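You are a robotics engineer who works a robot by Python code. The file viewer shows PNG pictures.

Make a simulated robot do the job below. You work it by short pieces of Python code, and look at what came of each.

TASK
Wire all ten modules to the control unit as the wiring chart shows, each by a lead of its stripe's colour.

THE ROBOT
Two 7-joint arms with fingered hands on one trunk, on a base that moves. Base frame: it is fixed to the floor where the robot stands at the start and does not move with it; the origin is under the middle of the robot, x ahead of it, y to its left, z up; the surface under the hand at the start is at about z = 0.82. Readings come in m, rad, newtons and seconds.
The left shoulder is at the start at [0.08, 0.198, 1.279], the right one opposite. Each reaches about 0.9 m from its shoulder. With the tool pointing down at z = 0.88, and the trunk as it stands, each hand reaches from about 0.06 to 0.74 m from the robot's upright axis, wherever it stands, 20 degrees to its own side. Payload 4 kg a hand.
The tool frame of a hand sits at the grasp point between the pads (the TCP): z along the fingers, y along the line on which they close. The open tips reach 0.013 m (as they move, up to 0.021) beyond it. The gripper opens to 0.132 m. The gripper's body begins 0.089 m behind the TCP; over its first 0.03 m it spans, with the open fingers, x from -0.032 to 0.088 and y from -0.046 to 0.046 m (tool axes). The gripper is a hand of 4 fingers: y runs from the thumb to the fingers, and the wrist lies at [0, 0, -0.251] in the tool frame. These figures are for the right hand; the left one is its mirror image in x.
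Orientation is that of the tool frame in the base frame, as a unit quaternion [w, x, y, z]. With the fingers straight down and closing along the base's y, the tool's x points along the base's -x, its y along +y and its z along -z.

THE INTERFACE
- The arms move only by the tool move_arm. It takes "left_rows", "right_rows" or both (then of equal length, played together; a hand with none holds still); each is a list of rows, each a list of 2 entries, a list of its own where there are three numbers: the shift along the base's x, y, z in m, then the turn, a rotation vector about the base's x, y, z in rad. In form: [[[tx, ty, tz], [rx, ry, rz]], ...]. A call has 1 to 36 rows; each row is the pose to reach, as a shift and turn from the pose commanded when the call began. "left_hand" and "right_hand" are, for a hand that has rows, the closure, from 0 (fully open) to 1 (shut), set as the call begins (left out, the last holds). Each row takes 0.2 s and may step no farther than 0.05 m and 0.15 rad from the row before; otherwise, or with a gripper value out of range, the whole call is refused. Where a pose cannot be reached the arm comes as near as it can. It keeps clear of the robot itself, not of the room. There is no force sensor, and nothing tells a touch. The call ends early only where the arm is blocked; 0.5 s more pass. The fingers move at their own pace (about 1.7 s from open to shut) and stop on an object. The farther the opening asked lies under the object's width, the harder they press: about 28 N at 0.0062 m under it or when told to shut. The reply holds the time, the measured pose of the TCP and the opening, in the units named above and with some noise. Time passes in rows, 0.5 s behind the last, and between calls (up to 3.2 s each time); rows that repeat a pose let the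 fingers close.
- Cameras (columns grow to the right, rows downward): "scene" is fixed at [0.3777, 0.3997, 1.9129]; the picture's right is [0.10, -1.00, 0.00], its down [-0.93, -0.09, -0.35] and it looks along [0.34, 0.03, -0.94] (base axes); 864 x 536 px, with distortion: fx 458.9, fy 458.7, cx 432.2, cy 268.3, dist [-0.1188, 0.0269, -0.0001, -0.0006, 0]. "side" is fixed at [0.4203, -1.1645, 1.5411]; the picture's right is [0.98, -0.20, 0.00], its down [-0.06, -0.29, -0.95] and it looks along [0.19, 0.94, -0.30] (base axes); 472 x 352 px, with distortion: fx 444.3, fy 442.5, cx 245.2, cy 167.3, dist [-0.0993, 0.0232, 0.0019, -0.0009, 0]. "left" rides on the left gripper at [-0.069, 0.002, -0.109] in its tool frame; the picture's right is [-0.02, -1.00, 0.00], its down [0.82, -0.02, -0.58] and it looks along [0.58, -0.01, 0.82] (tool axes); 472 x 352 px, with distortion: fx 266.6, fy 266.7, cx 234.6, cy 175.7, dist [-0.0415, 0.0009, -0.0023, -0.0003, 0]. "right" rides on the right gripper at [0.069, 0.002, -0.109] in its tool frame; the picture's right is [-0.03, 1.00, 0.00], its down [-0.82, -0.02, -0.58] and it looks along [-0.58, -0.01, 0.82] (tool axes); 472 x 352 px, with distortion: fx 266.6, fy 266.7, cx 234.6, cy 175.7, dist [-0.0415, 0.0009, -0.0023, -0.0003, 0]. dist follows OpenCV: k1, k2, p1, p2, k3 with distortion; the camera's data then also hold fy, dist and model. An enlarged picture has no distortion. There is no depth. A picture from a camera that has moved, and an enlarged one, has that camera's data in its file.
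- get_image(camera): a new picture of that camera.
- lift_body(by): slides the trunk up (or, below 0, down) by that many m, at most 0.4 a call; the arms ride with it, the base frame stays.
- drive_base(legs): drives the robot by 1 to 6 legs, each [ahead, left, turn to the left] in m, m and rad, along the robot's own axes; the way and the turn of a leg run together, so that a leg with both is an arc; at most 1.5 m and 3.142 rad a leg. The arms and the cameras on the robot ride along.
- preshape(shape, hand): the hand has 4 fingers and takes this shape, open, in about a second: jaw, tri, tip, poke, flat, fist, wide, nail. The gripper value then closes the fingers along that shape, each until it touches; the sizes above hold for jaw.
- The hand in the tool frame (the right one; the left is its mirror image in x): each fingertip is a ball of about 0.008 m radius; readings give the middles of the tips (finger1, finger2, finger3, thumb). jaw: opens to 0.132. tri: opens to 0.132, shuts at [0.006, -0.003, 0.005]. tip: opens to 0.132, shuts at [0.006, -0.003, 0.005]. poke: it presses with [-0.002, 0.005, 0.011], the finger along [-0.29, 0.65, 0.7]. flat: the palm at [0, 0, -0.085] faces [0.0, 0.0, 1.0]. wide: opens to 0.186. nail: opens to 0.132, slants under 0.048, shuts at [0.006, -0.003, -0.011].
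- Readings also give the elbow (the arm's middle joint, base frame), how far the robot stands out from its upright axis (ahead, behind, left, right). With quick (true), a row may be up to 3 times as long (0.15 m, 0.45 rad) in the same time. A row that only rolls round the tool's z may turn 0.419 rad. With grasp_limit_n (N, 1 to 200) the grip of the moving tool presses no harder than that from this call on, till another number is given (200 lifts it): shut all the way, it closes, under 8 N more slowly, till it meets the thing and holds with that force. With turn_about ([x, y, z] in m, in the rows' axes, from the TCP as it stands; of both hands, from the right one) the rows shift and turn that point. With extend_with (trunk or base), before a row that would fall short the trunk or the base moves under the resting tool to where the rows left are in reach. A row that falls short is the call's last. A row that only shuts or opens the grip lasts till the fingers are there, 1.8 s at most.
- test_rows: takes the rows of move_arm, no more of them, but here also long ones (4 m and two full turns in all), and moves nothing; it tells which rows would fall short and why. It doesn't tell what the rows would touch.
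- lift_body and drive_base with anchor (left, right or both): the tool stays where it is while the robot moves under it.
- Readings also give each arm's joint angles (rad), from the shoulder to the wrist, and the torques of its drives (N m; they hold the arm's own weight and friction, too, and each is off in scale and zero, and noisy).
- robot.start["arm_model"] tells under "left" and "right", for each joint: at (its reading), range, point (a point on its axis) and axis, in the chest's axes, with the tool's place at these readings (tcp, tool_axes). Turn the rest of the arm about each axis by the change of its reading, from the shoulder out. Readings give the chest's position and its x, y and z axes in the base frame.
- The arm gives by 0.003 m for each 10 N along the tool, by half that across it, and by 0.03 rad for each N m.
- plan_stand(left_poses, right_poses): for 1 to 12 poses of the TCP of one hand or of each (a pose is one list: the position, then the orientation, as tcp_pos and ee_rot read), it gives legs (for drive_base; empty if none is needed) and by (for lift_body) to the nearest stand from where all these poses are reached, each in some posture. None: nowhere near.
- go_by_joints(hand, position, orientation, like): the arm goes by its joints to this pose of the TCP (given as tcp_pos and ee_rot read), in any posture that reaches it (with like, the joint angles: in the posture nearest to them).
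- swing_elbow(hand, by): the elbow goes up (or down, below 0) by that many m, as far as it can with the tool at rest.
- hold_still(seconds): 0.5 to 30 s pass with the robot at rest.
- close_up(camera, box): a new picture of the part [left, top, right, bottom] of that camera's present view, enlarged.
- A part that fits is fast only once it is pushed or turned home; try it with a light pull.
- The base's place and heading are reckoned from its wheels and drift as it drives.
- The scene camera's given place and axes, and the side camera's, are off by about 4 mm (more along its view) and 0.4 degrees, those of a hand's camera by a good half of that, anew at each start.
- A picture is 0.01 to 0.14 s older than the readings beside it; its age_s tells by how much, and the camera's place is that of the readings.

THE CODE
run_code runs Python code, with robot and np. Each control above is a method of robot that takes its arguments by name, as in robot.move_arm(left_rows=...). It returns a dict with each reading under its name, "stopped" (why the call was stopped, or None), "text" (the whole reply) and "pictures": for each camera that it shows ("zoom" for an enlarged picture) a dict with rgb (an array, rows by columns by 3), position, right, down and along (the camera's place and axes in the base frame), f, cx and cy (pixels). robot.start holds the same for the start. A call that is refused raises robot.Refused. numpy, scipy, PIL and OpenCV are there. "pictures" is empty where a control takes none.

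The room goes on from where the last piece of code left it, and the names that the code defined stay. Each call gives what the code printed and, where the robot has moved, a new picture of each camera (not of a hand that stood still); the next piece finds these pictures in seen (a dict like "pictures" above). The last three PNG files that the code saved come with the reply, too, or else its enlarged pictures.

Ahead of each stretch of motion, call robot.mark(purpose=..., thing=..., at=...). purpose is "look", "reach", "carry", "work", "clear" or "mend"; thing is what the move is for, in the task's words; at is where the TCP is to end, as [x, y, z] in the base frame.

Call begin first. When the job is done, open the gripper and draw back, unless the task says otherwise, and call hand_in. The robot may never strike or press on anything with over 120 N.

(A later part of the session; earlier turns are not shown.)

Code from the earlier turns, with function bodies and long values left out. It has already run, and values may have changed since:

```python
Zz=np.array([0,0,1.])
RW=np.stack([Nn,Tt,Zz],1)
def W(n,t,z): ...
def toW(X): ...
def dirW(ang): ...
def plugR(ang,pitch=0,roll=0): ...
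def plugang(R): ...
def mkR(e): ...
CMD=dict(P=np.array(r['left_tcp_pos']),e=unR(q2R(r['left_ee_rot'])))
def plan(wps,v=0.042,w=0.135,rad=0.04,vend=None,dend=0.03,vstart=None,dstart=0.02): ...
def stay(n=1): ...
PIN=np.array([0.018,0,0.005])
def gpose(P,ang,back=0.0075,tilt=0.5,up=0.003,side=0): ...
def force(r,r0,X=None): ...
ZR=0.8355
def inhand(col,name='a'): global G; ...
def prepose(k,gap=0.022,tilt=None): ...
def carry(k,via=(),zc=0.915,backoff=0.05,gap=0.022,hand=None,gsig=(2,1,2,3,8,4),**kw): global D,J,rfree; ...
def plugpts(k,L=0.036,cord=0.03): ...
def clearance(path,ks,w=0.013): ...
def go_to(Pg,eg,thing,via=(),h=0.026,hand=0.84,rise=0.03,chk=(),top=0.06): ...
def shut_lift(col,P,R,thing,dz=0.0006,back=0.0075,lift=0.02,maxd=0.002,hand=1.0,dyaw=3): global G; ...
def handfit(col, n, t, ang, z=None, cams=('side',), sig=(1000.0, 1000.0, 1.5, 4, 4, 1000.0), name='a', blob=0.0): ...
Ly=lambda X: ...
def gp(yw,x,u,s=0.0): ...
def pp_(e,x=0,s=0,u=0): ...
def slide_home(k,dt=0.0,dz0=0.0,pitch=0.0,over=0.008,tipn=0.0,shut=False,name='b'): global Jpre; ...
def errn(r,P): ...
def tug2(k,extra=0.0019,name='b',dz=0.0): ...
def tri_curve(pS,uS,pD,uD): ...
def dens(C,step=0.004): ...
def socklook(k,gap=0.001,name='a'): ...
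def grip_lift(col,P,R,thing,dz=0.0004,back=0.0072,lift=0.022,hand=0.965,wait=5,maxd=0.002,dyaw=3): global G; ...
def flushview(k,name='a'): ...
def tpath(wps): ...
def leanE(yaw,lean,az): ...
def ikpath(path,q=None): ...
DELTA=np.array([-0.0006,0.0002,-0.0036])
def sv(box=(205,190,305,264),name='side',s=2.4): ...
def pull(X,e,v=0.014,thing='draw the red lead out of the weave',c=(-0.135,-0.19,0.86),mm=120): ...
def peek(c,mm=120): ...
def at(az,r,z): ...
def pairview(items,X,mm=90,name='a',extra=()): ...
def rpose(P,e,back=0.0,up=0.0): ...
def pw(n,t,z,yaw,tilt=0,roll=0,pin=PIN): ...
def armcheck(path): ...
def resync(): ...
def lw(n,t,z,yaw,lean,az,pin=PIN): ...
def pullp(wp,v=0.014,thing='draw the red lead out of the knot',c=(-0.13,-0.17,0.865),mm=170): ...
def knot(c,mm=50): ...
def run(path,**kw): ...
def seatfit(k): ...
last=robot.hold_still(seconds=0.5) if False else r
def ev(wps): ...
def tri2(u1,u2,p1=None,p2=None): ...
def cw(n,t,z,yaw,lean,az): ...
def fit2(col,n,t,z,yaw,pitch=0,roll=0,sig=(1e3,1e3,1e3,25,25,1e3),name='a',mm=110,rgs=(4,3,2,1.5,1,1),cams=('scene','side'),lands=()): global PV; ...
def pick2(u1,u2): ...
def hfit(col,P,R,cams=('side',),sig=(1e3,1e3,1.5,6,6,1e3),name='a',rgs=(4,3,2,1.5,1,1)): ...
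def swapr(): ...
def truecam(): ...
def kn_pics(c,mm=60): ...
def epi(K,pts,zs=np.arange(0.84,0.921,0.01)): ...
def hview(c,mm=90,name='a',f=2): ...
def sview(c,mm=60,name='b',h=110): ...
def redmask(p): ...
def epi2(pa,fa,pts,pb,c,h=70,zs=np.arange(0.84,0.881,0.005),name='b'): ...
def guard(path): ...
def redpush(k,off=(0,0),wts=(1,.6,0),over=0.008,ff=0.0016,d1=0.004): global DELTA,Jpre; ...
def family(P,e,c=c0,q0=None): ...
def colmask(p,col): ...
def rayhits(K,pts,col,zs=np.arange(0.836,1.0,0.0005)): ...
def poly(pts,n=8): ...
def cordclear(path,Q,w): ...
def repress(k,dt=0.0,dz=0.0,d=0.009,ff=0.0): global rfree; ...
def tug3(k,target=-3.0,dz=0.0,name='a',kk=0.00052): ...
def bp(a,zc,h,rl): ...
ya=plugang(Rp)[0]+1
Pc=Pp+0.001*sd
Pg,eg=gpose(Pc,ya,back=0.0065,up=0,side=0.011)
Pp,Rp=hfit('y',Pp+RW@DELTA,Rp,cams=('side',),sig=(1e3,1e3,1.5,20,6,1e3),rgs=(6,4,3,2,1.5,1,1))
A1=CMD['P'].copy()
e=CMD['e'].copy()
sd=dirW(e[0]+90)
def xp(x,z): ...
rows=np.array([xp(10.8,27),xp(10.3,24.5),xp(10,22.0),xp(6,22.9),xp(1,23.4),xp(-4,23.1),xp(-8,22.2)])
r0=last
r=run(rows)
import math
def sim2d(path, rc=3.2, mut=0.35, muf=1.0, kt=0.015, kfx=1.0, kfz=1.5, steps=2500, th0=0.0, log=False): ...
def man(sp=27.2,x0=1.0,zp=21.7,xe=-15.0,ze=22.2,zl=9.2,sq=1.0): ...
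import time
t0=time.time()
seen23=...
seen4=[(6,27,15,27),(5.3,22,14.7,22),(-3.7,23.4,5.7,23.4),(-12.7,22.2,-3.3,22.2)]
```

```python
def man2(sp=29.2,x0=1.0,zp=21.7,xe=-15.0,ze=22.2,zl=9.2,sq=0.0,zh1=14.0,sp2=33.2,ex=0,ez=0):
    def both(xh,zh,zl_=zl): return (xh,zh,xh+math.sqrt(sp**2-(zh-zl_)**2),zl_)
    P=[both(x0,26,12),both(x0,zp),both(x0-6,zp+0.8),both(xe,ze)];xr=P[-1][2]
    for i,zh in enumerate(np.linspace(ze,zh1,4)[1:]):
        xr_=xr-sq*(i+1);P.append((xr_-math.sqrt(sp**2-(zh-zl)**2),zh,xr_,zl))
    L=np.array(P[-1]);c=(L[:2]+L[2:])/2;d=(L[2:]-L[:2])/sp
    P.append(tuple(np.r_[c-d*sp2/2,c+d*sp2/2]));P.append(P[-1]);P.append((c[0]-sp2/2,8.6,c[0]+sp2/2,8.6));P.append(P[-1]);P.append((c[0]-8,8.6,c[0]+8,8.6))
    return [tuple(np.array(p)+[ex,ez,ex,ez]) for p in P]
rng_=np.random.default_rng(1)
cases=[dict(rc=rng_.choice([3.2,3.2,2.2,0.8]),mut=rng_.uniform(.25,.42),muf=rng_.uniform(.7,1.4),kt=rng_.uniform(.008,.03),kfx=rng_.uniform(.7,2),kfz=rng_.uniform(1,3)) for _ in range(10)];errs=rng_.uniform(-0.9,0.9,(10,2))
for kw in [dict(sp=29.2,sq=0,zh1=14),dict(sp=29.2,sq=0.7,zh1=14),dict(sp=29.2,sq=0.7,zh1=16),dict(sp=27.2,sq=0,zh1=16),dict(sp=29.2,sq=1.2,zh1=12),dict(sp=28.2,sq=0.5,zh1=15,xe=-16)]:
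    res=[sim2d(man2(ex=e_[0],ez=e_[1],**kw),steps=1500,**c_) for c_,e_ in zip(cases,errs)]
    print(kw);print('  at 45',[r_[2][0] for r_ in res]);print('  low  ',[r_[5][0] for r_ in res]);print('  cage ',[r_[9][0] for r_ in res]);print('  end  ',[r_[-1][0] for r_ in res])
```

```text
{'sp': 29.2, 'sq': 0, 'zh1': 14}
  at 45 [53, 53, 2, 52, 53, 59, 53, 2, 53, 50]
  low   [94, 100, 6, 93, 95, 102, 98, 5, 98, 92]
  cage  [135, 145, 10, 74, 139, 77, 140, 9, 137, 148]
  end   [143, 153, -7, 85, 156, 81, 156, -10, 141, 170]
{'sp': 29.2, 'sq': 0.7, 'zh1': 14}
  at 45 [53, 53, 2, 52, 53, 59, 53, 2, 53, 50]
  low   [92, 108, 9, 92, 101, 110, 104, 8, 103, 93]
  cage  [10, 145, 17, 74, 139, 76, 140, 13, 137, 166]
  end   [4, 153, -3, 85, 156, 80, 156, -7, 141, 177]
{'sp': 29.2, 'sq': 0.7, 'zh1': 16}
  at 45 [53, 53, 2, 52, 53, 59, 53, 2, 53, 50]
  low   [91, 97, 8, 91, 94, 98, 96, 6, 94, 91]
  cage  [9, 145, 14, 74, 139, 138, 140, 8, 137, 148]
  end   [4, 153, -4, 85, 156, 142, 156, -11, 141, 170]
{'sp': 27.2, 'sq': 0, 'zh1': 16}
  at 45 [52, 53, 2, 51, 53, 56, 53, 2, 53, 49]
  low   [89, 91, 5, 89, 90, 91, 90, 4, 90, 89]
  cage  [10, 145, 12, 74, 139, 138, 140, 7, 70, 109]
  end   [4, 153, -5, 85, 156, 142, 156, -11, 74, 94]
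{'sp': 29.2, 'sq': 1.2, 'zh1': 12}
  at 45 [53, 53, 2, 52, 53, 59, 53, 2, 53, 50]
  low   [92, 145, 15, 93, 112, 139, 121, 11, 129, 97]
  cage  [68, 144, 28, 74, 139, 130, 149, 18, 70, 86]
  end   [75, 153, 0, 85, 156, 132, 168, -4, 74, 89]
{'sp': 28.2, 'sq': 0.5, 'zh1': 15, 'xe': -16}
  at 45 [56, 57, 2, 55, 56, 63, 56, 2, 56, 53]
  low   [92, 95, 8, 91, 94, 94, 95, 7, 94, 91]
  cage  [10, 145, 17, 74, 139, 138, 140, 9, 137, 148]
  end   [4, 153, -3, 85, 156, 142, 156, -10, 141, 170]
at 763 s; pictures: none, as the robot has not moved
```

```python
def man3(x0=-0.3,zp=21.7,xe=-15.0,ze=22.2,zl=9.2,stages=((27.2,16.5),(30.4,13.0),(33.6,8.8)),ex=0,ez=0,shift=(0,0,0)):
    sp=stages[0][0]
    def both(xh,zh,zl_=zl): return (xh,zh,xh+math.sqrt(sp**2-(zh-zl_)**2),zl_)
    P=[both(x0,26,12),both(x0,zp),both(x0-6,zp+0.8),both(xe,ze)];idx=[]
    for i,(sp_,zh) in enumerate(stages):
        L=np.array(P[-1]);c=(L[:2]+L[2:])/2;d=(L[2:]-L[:2]);d/=np.linalg.norm(d)
        if i: P.append(tuple(np.r_[c-d*sp_/2,c+d*sp_/2]))
        xr=P[-1][2]+shift[i];z0=P[-1][1]
        for zz in ((z0+zh)/2,zh): P.append((xr-math.sqrt(sp_**2-(zz-min(zl,zz))**2),zz,xr,min(zl,zz)))
        idx.append(len(P)-2)
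    P.append(P[-1]);c=(P[-1][0]+P[-1][2])/2;P.append((c-8,8.8,c+8,8.8))
    return [tuple(np.array(p)+[ex,ez,ex,ez]) for p in P],idx
for kw in [dict(),dict(shift=(0,-1,-1)),dict(shift=(-1,-1.5,-1.5)),dict(stages=((27.2,17.5),(30.4,14.5),(33.6,8.8)),shift=(0,-1.5,-1.5)),dict(stages=((27.2,16.5),(30.4,13),(34.2,8.8)),shift=(0,-1.5,-2)),dict(stages=((27.2,16.5),(31.2,13),(34.4,8.8)),shift=(-1,-2,-2))]:
    res=[]
    for c_,e_ in zip(cases,errs):
        P_,idx=man3(ex=e_[0],ez=e_[1],**kw);res.append(sim2d(P_,steps=2000,**c_))
    print(kw)
    for i in idx+[-2,-1]: print('  ',i,[r_[i][0] for r_ in res])
```

```text
{}
   4 [79, 89, 89, 77, 82, 88, 84, 6, 86, 66]
   7 [91, 102, 93, 91, 97, 116, 98, 10, 97, 92]
   10 [10, 160, 73, 71, 160, 67, 161, 19, 96, 83]
   -2 [8, 141, 73, 71, 160, 67, 162, 19, 64, 83]
   -1 [3, 148, 83, 85, 174, 71, 174, -3, 66, 89]
{'shift': (0, -1, -1)}
   4 [79, 89, 89, 77, 82, 88, 84, 6, 86, 66]
   7 [90, 91, 91, 91, 95, 116, 97, 15, 91, 92]
   10 [10, 72, 73, 72, 148, 67, 152, 36, 13, 85]
   -2 [8, 73, 73, 71, 149, 67, 153, 36, 9, 85]
   -1 [3, 77, 83, 85, 170, 71, 170, 1, 5, 89]
{'shift': (-1, -1.5, -1.5)}
   4 [79, 89, 88, 77, 82, 88, 84, 6, 86, 72]
   7 [91, 91, 92, 92, 95, 116, 97, 21, 91, 92]
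   10 [10, 72, 73, 73, 146, 67, 151, 87, 14, 85]
   -2 [8, 72, 73, 71, 147, 67, 151, 72, 9, 85]
   -1 [3, 77, 83, 85, 168, 71, 169, 82, 5, 89]
{'stages': ((27.2, 17.5), (30.4, 14.5), (33.6, 8.8)), 'shift': (0, -1.5, -1.5)}
   4 [71, 86, 85, 64, 76, 84, 77, 5, 80, 57]
   7 [91, 91, 92, 91, 91, 98, 92, 17, 91, 92]
   10 [11, 73, 73, 72, 25, 132, 155, 43, 13, 84]
   -2 [8, 73, 73, 71, 15, 131, 156, 44, 9, 84]
   -1 [3, 77, 83, 85, 3, 134, 171, 3, 5, 89]
{'stages': ((27.2, 16.5), (30.4, 13), (34.2, 8.8)), 'shift': (0, -1.5, -2)}
   4 [79, 89, 89, 77, 82, 88, 84, 6, 86, 66]
   7 [91, 91, 92, 92, 95, 116, 97, 18, 91, 92]
   10 [10, 64, 72, 73, 146, 47, 151, 75, 13, 84]
   -2 [8, 64, 70, 68, 147, 30, 151, 69, 9, 84]
   -1 [3, 68, 81, 83, 168, 20, 169, 80, 5, 89]
{'stages': ((27.2, 16.5), (31.2, 13), (34.4, 8.8)), 'shift': (-1, -2, -2)}
   4 [79, 89, 88, 77, 82, 88, 84, 6, 86, 72]
   7 [90, 90, 92, 91, 91, 125, 91, 26, 90, 93]
   10 [10, 53, 72, 72, 20, 46, 86, 68, 12, 84]
   -2 [8, 52, 70, 68, 14, 29, 86, 68, 9, 84]
   -1 [3, 52, 81, 83, 3, 20, 88, 79, 5, 89]
at 763 s; pictures: none, as the robot has not moved
```

```python
Pp,Rp=hfit('y',W(-0.306,-0.272,0.8445),plugR(-120,0,90),cams=('side',),sig=(1e3,1e3,1.5,20,6,1e3),rgs=(8,6,4,3,2,1.5,1,1),name='c')
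ya=plugang(Rp)[0]+1.5;sd=dirW(ya+90)
def twoball(Pp,ya,xh,zh,zl,sp,back=0.0068):
    sd=dirW(ya+90);rho=np.degrees(np.arcsin((zh-zl)/sp));e=np.array([ya,0.3,-rho]);B=Pp-back*dirW(ya)+xh*1e-3*sd;B[2]=ZR+zh*1e-3-DELTA[2]+ZOFF
    return B-mkR(e)@np.array([0.018,sp/2000,0.005]),e
ZOFF=0.0008
Pg,eg=twoball(Pp+0.001*sd,ya,0,27.5,15,27.2);print(toW(Pg),eg)
path=plan([(CMD['P']+0.009*Zz+0.001*sd,CMD['e']+[0,0,-6]),(Pg+0.002*Zz,eg),(Pg,eg)],v=0.012,w=0.12,rad=0.004);print(len(path),guard(path))
robot.mark(purpose='mend',thing='roll the yellow plug onto its flat side',at=Pg.tolist())
r=run(path,hand=0.915);print(r['left_fingertips'])
Pp,Rp=hfit('y',Pp+RW@DELTA,Rp,cams=('side',),sig=(1e3,1e3,1.5,20,6,1e3),rgs=(6,4,3,2,1.5,1,1));sview((-0.302,-0.272,0.85),h=70)
```

```text
[-0.3108 -0.2687  0.8434] [-118.9    0.    88.9] {'med': 0.43, 'n': 101, 'sd': [0.1, 0.14, 0.2, 0.73, 0.33, 1.74]}
pinch in plug [-10.18  21.22 -29.98]
[-0.2859 -0.2532  0.8663] [-117.3958    0.3     -27.3586]
7 (np.float64(0.0827), 0, np.float64(-2.41), np.float64(-1.91), np.float64(-1.85))
t 764.8 stop None W [-0.2846 -0.252   0.8658] e [-117.3     0.22  -27.41] err mm [ 1.24  1.19 -0.46] w 0.0104 q [-0.335, 0.342, 0.52, 0.572, 1.077, -2.421, -1.894] cz 1.4055
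[[-0.0185, 0.0139, 0.0045], [0.0177, 0.0132, 0.0048], [0.0185, -0.0138, 0.0046], [-0.0188, -0.0145, 0.0068]]
[-0.3107 -0.2693  0.8433] [-116.9    0.9   91.3] {'med': 0.37, 'n': 152, 'sd': [0.12, 0.08, 0.14, 0.66, 0.29, 0.56]}
pinch in plug [ -6.94  14.03 -13.14]
at 765 s; pictures: scene, left, side, c.png, a.png, b.png
```

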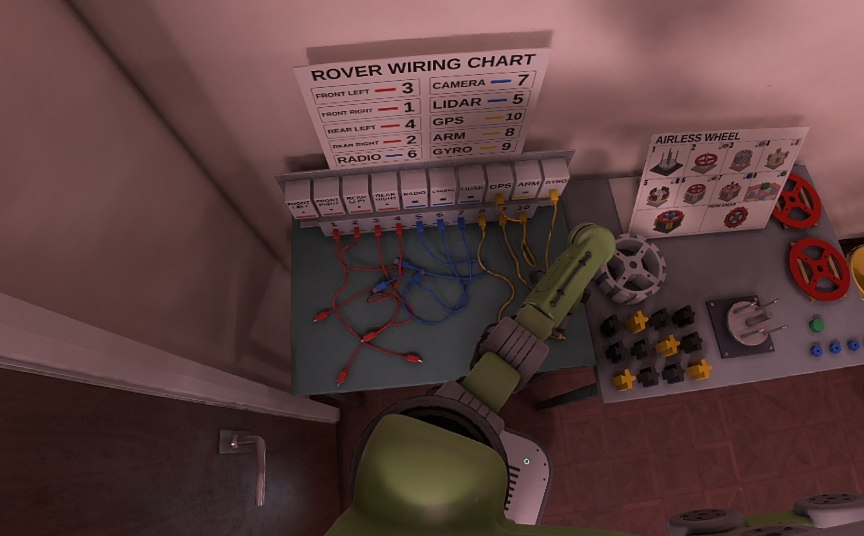

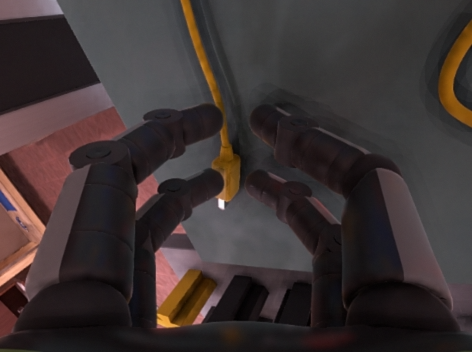

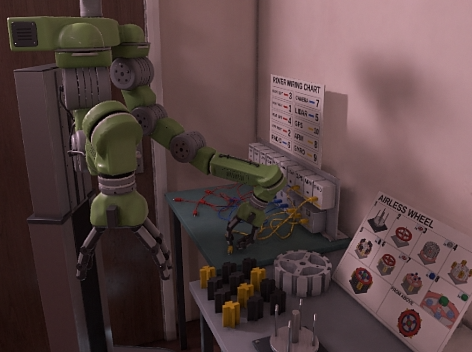

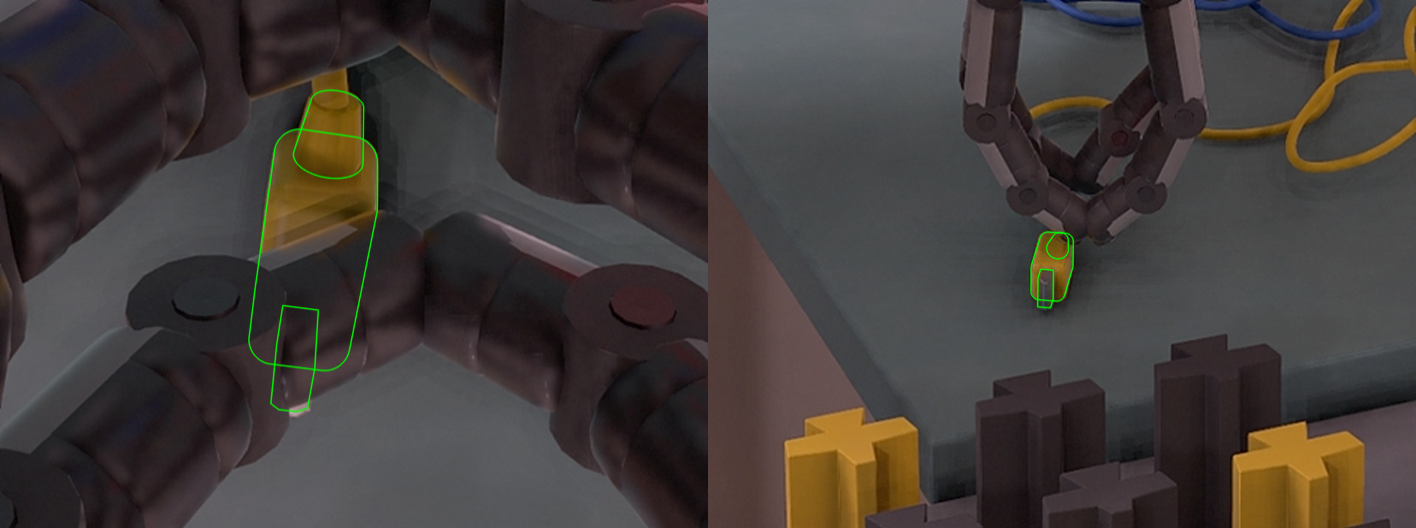

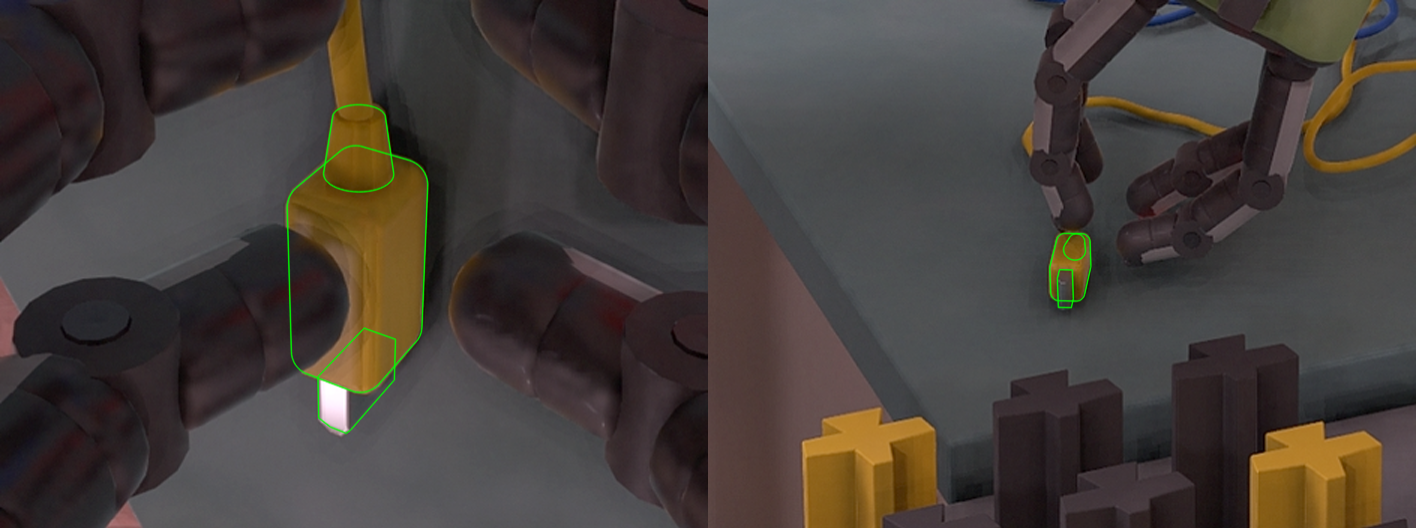

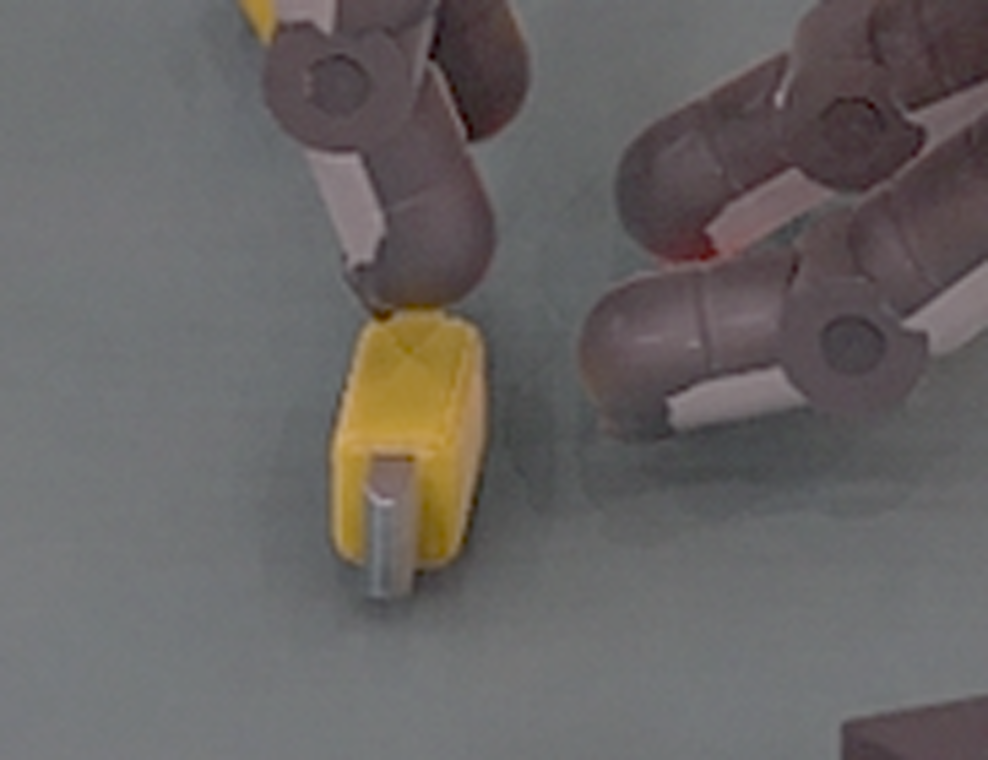

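```python
ZOFF=0.0003;P0=Pp.copy();ya=-117.2;sp=27.2;zl=9.4
def row(xh,zh,zl_=zl,sp_=None): return np.r_[twoball(P0,ya,xh,zh,zl_,sp_ or sp)]
xr=-15.3+np.sqrt(sp**2-(22.2-zl)**2)
rows=np.array([row(0,24.5,12),row(0,21.6),row(-2.5,22.1),row(-6,22.4),row(-10.5,22.4),row(-15.3,22.1)]+[row(xr-0.5*i-np.sqrt(sp**2-(zh-zl)**2),zh) for i,zh in enumerate((20,18,16.3))])
robot.mark(purpose='work',thing='roll the yellow plug onto its flat side',at=rows[-1,:3].tolist())
r0=last;r=run(rows);print(force(r,r0),r['left_fingertips'])
hview((-0.317,-0.265,0.843),80);sview((-0.312,-0.268,0.85),h=70)
```

```text
t 766.9 stop None W [-0.3017 -0.2443  0.8601] e [-117.34    0.69  -14.75] err mm [1.5  0.44 2.34] w 0.0112 q [-0.38, -0.003, 0.682, 0.92, 0.96, -2.321, -1.918] cz 1.4057
(array([ 2.4, -0.7, -9. ]), 4.9) [[-0.0185, 0.0139, 0.0045], [0.0184, 0.0141, 0.0048], [0.0185, -0.0138, 0.0046], [-0.0188, -0.0145, 0.0068]]
at 767 s; pictures: scene, left, side, a.png, b.png
```

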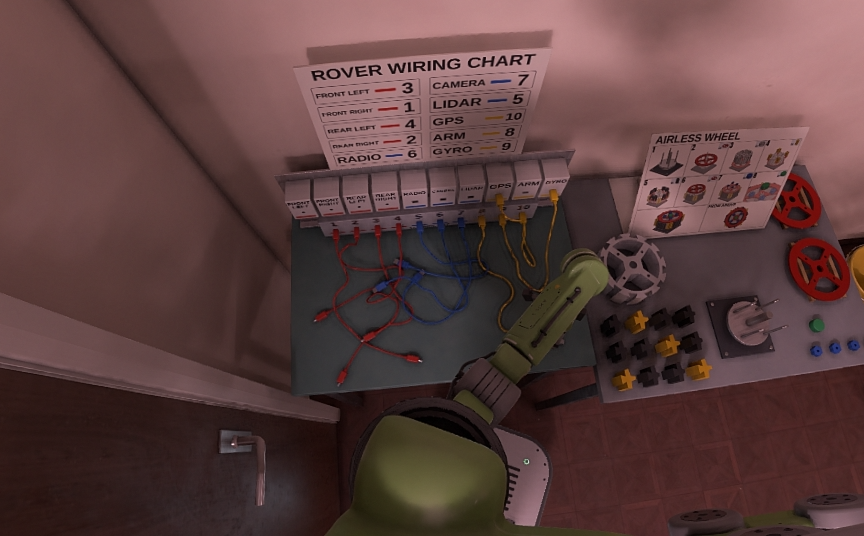

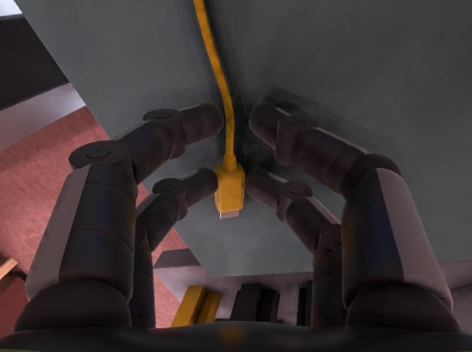

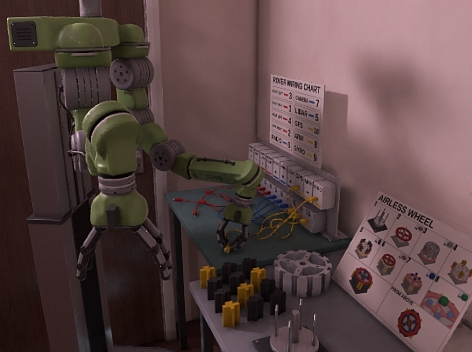

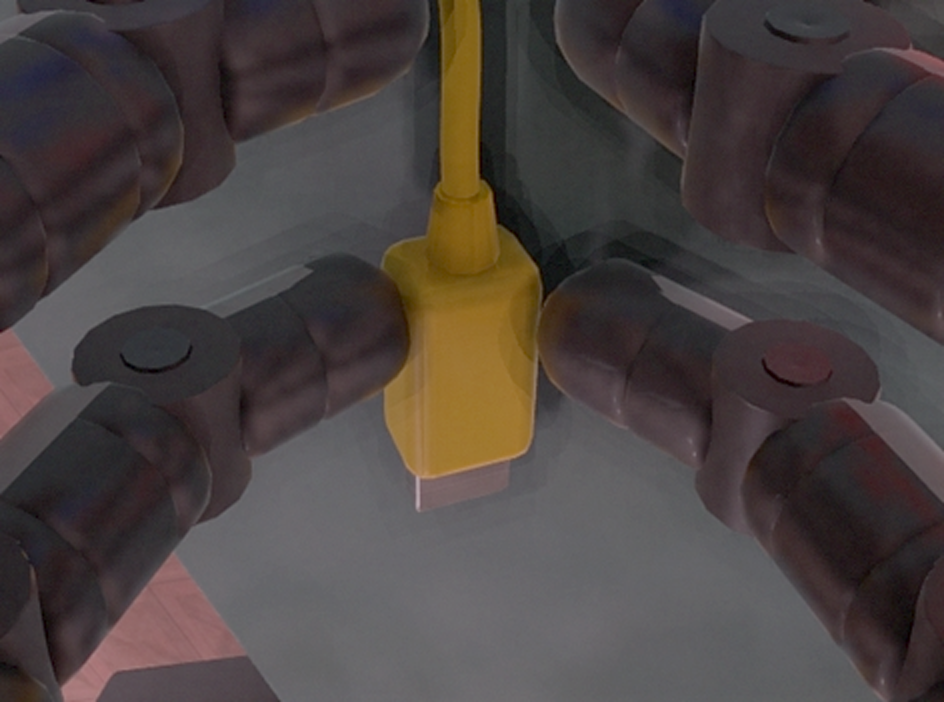

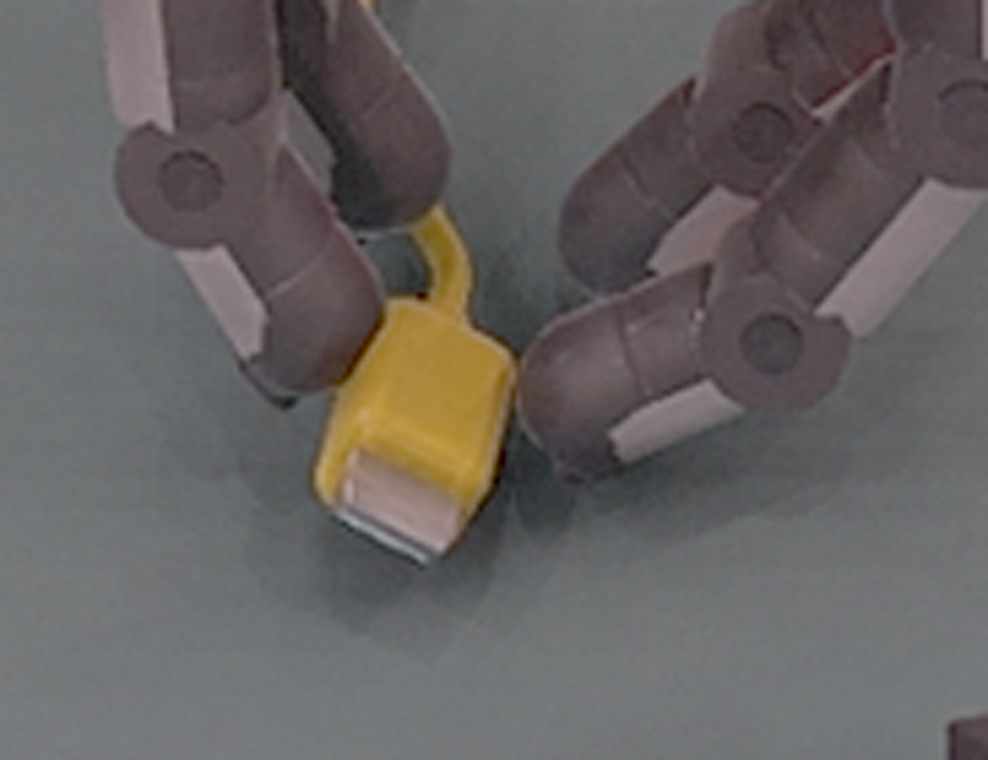

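```python
def tb(xh,zh,zl_=9.4,sp_=27.2): return (xh,zh,xh+math.sqrt(sp_**2-(zh-zl_)**2),zl_)
base=[tb(0,24.5,12),tb(0,21.6),tb(-6,22.4),tb(-15.3,22.1),tb(xr-1-math.sqrt(27.2**2-6.9**2),16.3)]
def cont(kind):
    L=base[-1];x_r=L[2];o=[]
    if kind==0: o=[(x_r-math.sqrt(27.2**2-(zh-zl_)**2),zh,x_r,zl_) for zh,zl_ in ((13,8.5),(10.5,7.5),(8,7))]
    if kind==1: o=[(x_r-1*i-math.sqrt(27.2**2-(zh-zl_)**2),zh,x_r-1*i,zl_) for i,(zh,zl_) in enumerate(((13,8),(11,6.5),(9,6)))]
    if kind==2:
        o=[(L[0]-1.5,L[1]+0.4,L[2]+1.5,L[3]-0.4)];x_r+=1.5;o+=[(x_r-1-math.sqrt(30.4**2-(zh-zl_)**2),zh,x_r-1,zl_) for zh,zl_ in ((12.5,8.5),(10.5,8))]
    c=(o[-1][0]+o[-1][2])/2
    return base+o+[(c-8,o[-1][1]+1,c+8,o[-1][3]+1),(c-8,24,c+8,24)]
for kf,muf,mut,ez in ((4,1.0,0.3,1.0),(6,1.0,0.3,1.0),(4,1.4,0.35,1.0),(5,0.8,0.35,1.5)):
    for kind in (0,1,2):
        print(kf,muf,kind,sim2d([tuple(np.array(p)+[0,ez,0,ez]) for p in cont(kind)],kfx=kf,kfz=3,muf=muf,mut=mut,steps=2000)[2:])
```

```text
4 1.0 0 [(51, np.float64(-7.7)), (80, np.float64(-8.1)), (90, np.float64(-7.8)), (94, np.float64(-7.7)), (98, np.float64(-7.5)), (99, np.float64(-7.9)), (112, np.float64(-7.2))]
4 1.0 1 [(51, np.float64(-7.7)), (80, np.float64(-8.1)), (90, np.float64(-7.8)), (94, np.float64(-8.3)), (98, np.float64(-8.8)), (98, np.float64(-9.1)), (109, np.float64(-9.5))]
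4 1.0 2 [(51, np.float64(-7.7)), (80, np.float64(-8.1)), (86, np.float64(-7.0)), (92, np.float64(-7.4)), (92, np.float64(-7.3)), (92, np.float64(-7.4)), (107, np.float64(-8.6))]
6 1.0 0 [(51, np.float64(-7.7)), (78, np.float64(-8.2)), (89, np.float64(-7.8)), (93, np.float64(-7.6)), (96, np.float64(-7.5)), (98, np.float64(-8.1)), (112, np.float64(-7.2))]
6 1.0 1 [(51, np.float64(-7.7)), (78, np.float64(-8.2)), (88, np.float64(-7.8)), (92, np.float64(-8.4)), (97, np.float64(-8.9)), (98, np.float64(-9.4)), (109, np.float64(-9.5))]
6 1.0 2 [(51, np.float64(-7.7)), (78, np.float64(-8.2)), (86, np.float64(-7.0)), (92, np.float64(-7.4)), (92, np.float64(-7.3)), (93, np.float64(-7.6)), (107, np.float64(-8.6))]
4 1.4 0 [(51, np.float64(-7.7)), (78, np.float64(-8.3)), (89, np.float64(-8.0)), (93, np.float64(-7.8)), (97, np.float64(-7.7)), (97, np.float64(-8.1)), (133, np.float64(-6.5))]
4 1.4 1 [(51, np.float64(-7.7)), (78, np.float64(-8.3)), (89, np.float64(-8.0)), (92, np.float64(-8.5)), (96, np.float64(-9.0)), (97, np.float64(-9.3)), (133, np.float64(-8.8))]
4 1.4 2 [(51, np.float64(-7.7)), (78, np.float64(-8.3)), (87, np.float64(-7.0)), (99, np.float64(-7.9)), (103, np.float64(-8.1)), (100, np.float64(-8.2)), (133, np.float64(-7.6))]
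5 0.8 0 [(50, np.float64(-7.7)), (78, np.float64(-8.2)), (89, np.float64(-7.8)), (93, np.float64(-7.8)), (97, np.float64(-7.6)), (98, np.float64(-8.1)), (98, np.float64(-7.9))]
5 0.8 1 [(50, np.float64(-7.7)), (78, np.float64(-8.2)), (89, np.float64(-7.9)), (93, np.float64(-8.4)), (97, np.float64(-9.0)), (98, np.float64(-9.4)), (91, np.float64(-10.4))]
5 0.8 2 [(50, np.float64(-7.7)), (78, np.float64(-8.2)), (83, np.float64(-7.1)), (91, np.float64(-7.5)), (91, np.float64(-7.4)), (91, np.float64(-7.5)), (90, np.float64(-9.4))]
at 767 s; pictures: none, as the robot has not moved
```

```python
xr1=xr-1.0
rows=np.array([row(xr1-np.sqrt(sp**2-(zh-z2)**2),zh,z2) for zh,z2 in ((14.2,8.8),(12.2,8.2))])
r=run(rows);print(force(r,r0),r['left_fingertips']);sview((-0.312,-0.268,0.85),h=70,name='c')
sp2=30.4;xr2=xr1+1.0
rows=np.array([row(xr2-np.sqrt(sp2**2-(zh-z2)**2),zh,z2,sp2) for zh,z2 in ((10.8,8.0),(9.3,8.0))])
r=run(rows,hand=0.891);print(force(r,r0),r['left_fingertips'])
hview((-0.317,-0.265,0.843),80);sview((-0.312,-0.268,0.85),h=70)
```

```text
t 768.3 stop None W [-0.3044 -0.2419  0.8565] e [-117.33    0.19   -8.33] err mm [-0.45  2.42  1.28] w 0.0111 q [-0.41, -0.099, 0.684, 1.059, 0.852, -2.224, -1.955] cz 1.4057
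(array([ 2.3,  0.1, -6.3]), 5.7) [[-0.0185, 0.0139, 0.0045], [0.0184, 0.0141, 0.0048], [0.018, -0.0151, 0.0056], [-0.0193, -0.0135, 0.0045]]
t 769.1 stop None W [-0.304  -0.2435  0.8546] e [-117.29    0.27   -2.5 ] err mm [1.06 0.23 0.88] w 0.015 q [-0.435, -0.182, 0.674, 1.182, 0.75, -2.121, -2.0] cz 1.4056
(array([ 1.9, -0.2, -4.8]), 8.0) [[-0.0184, 0.0155, 0.0048], [0.0184, 0.0141, 0.0048], [0.0187, -0.0148, 0.0047], [-0.0175, -0.0151, 0.0047]]
at 769 s; pictures: scene, left, side, c.png, a.png, b.png
```

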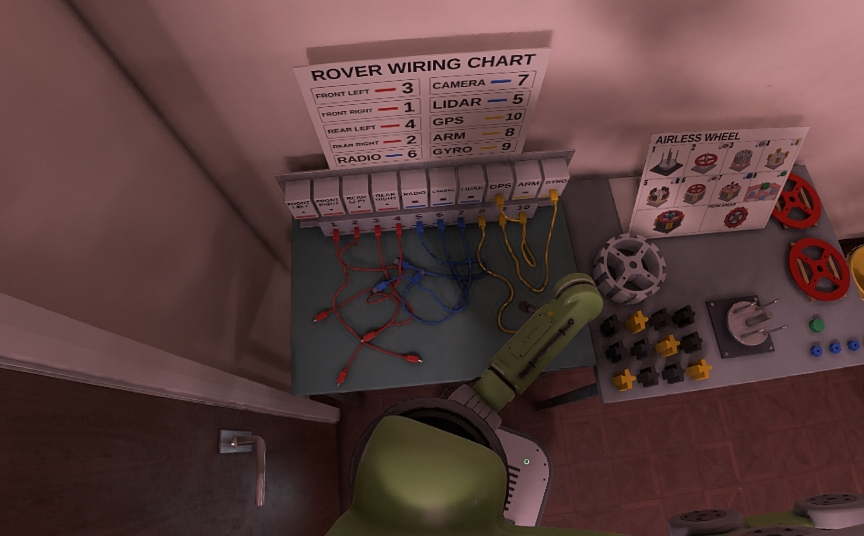

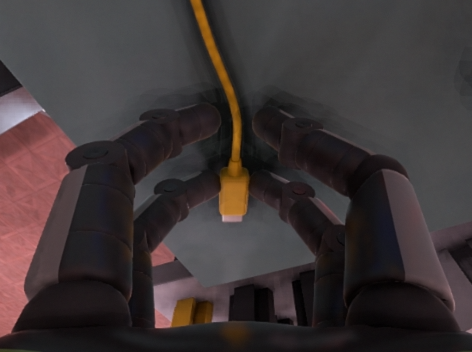

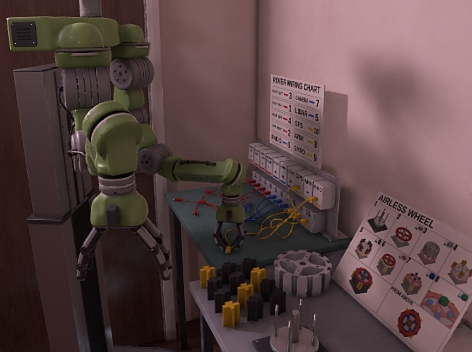

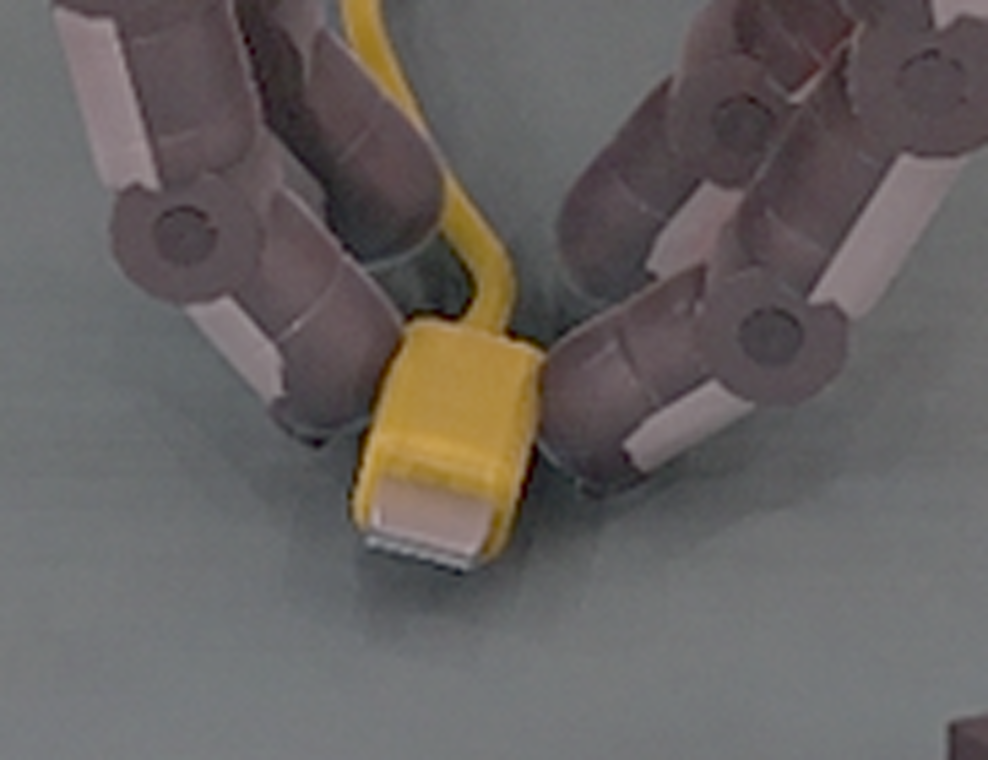

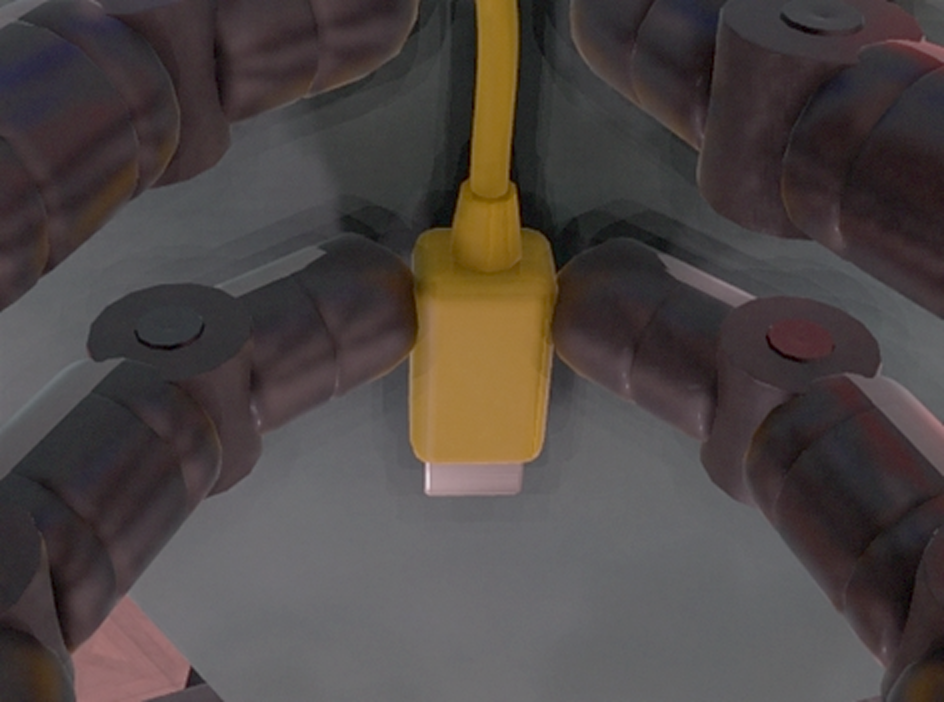

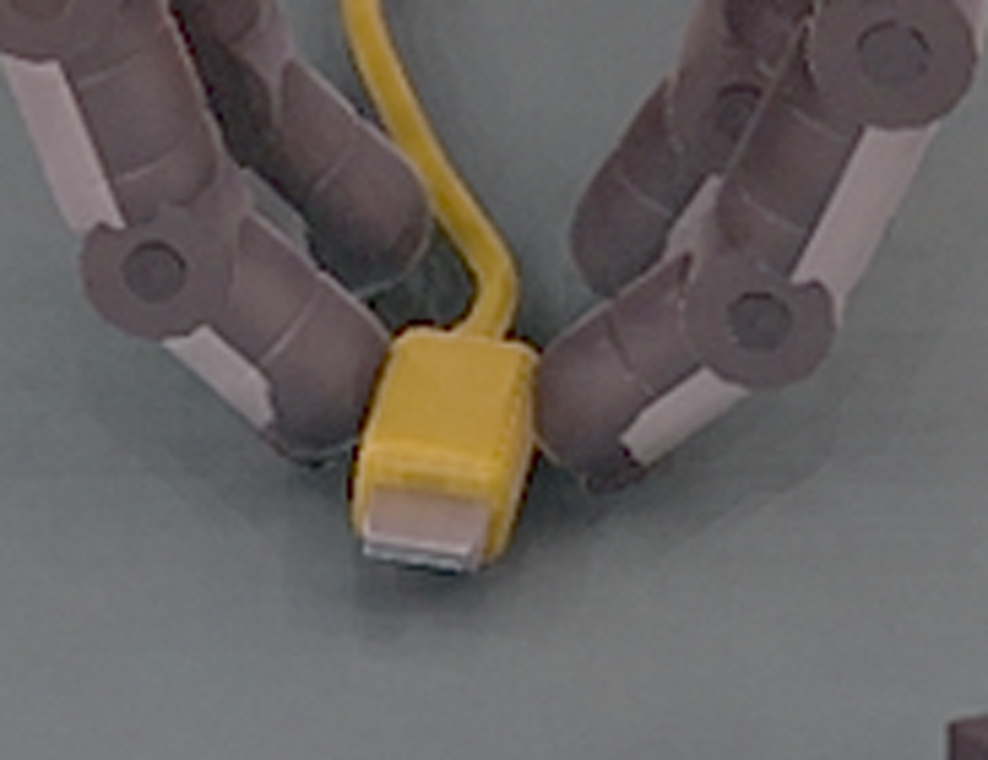

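```python
e=CMD['e']+[0,0.2,1.8];A=CMD['P']+mkR(CMD['e'])@PIN-mkR(e)@PIN-0.0002*Zz
G=(np.array([0.025,0,0.0065]),mkR(e).T@plugR(e[0]))
robot.mark(purpose='carry',thing='yellow plug to module ARM',at=(A+0.022*Zz).tolist())
r=run(np.r_[np.tile(np.r_[A,e],(4,1)),[np.r_[A+0.022*u*Zz,e] for u in (0.2,0.65,1)]],hand=0.965);inhand('y');sview((-0.312,-0.268,0.865),h=70)
```

```text
t 770.9 stop None W [-0.3047 -0.2415  0.8744] e [-117.29    0.53   -0.83] err mm [ 0.56  2.11 -1.06] w 0.0114 q [-0.44, -0.22, 0.698, 1.265, 0.778, -2.178, -1.962] cz 1.4068
G [25.94 -0.15  7.45] ypr [-0.66  1.11 -3.19] {'med': 0.36, 'n': 77, 'sd': [0.21, 0.42, 0.61, 0.76, 1.2, 0.16]} [[-0.0179, 0.0015, 0.0005], [0.0185, 0.0123, 0.0045], [0.0178, -0.013, 0.0042], [-0.0192, -0.0069, 0.0011]]
at 771 s; pictures: scene, left, side, a.png, b.png
```

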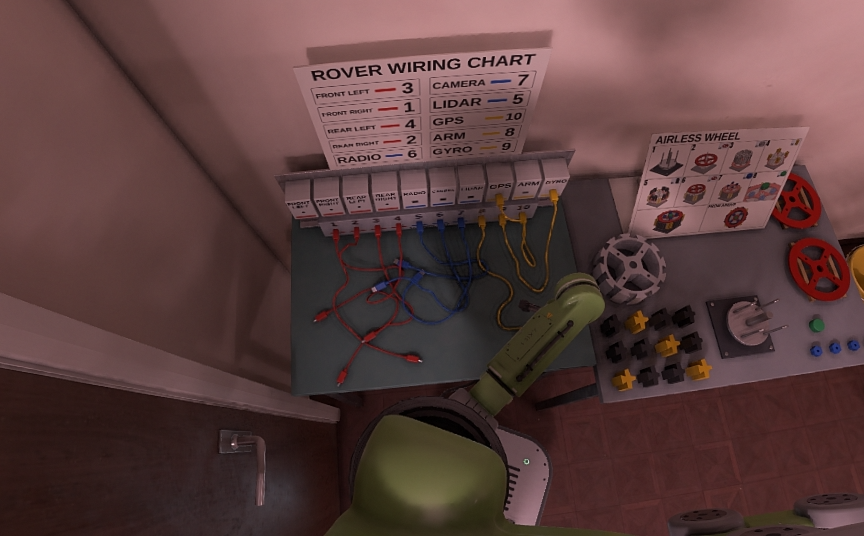

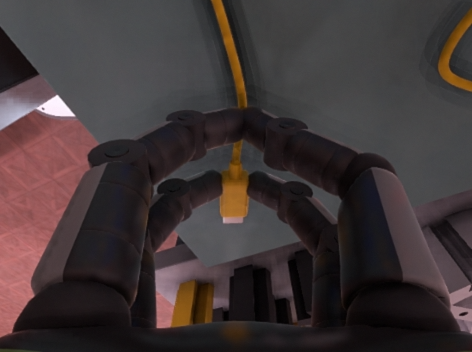

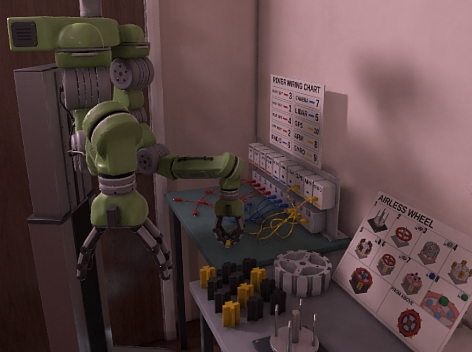

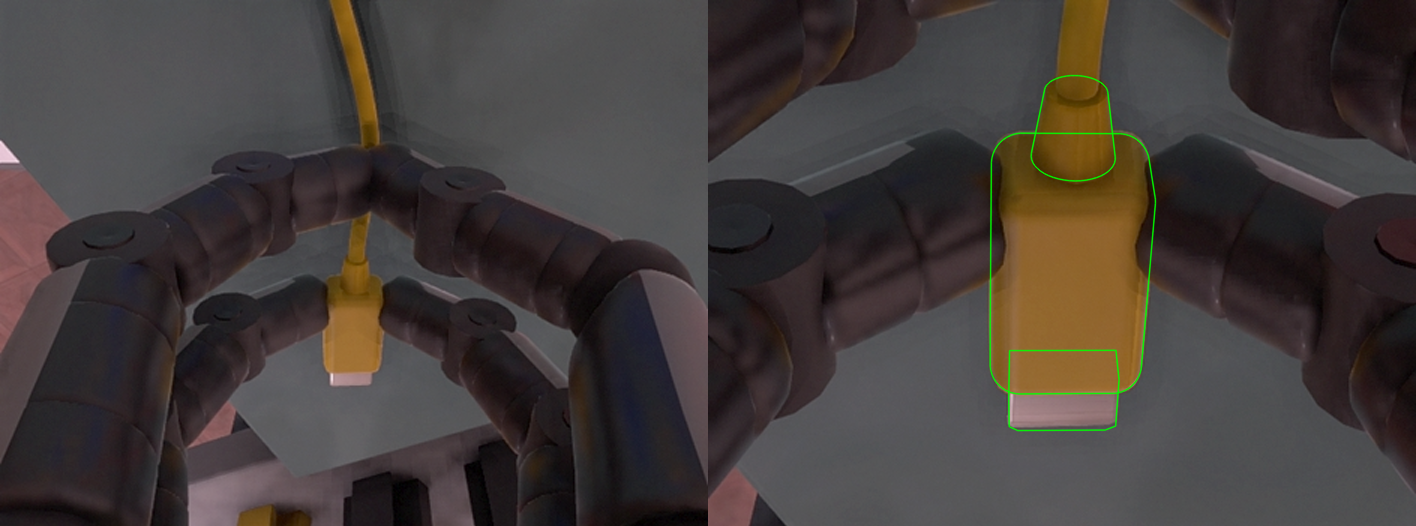

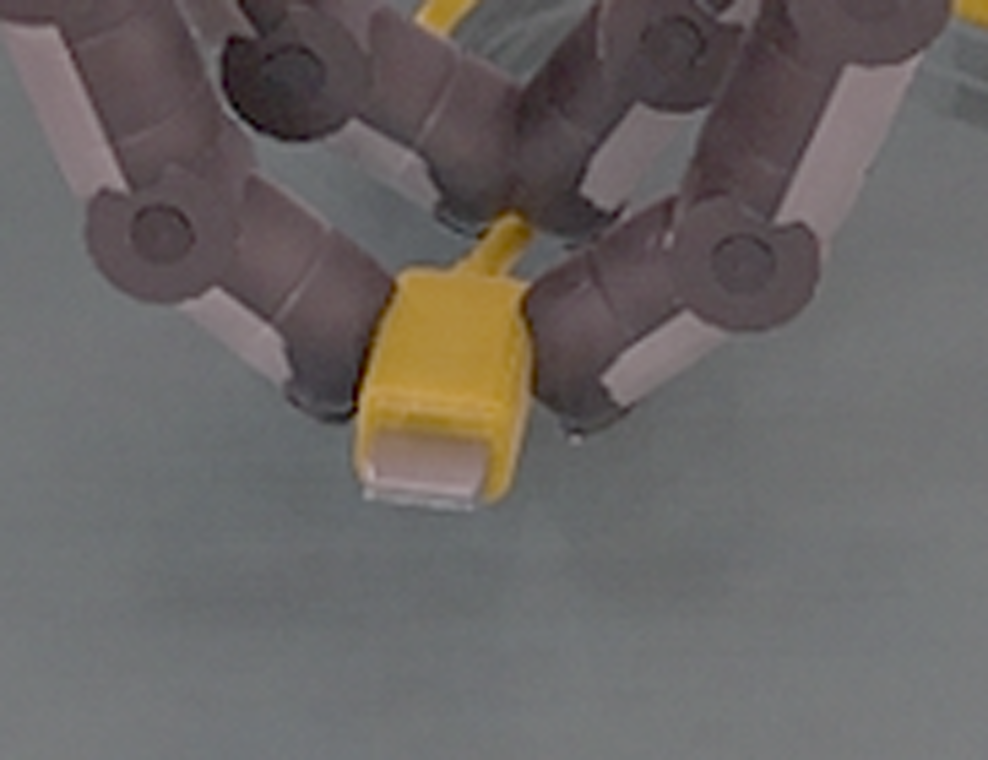

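```python
via=[pw(-0.275,-0.255,0.935,-75,0),pw(-0.18,-0.235,0.992,-15,0)]
Pe,ee=prepose('ARM');path=plan(via+[(Pe,ee)],vend=0.012,rad=0.06);print(guard(path),clearance(path,['GPS','GYRO']))
carry('ARM',via=via,backoff=0)
```

```text
(np.float64(0.0662), 7, np.float64(-2.42), np.float64(-1.95), np.float64(-0.22)) {'GPS': (np.float64(28.2), 21), 'GYRO': (np.float64(24.5), 18)}
22 rows
t 775.8 stop None W [-0.0696 -0.2241  0.9977] e [ 0.32 -0.54  2.59] err mm [ 0.71  0.03 -0.58] w 0.0113 q [-0.096, 0.454, 0.803, 0.471, 0.74, -2.19, -0.251] cz 1.4076
[[-0.0179, 0.0015, 0.0005], [0.0185, 0.0123, 0.0045], [0.0178, -0.013, 0.0042], [-0.0184, -0.0063, 0.0019]]
tip-socket mm [-21.51   0.05   0.4 ] sd [0.27 0.13 0.31] plug ypr [ 0.05 -1.86  0.36] sd(r,p,y) [0.75 0.76 0.15]
  delta [ 1.53 -0.32 -4.25] drot [-0.08 -0.   -0.01] G [25.04  0.08  6.44] dG [-0.9   0.22 -1.01  0.44  1.83  0.08] bias [-0.47  0.36 -0.06] res [(76, 0.44), (10, 0.29), (28, 0.24), (2, 0.13)]
at 776 s; pictures: scene, left, side, a.png
```

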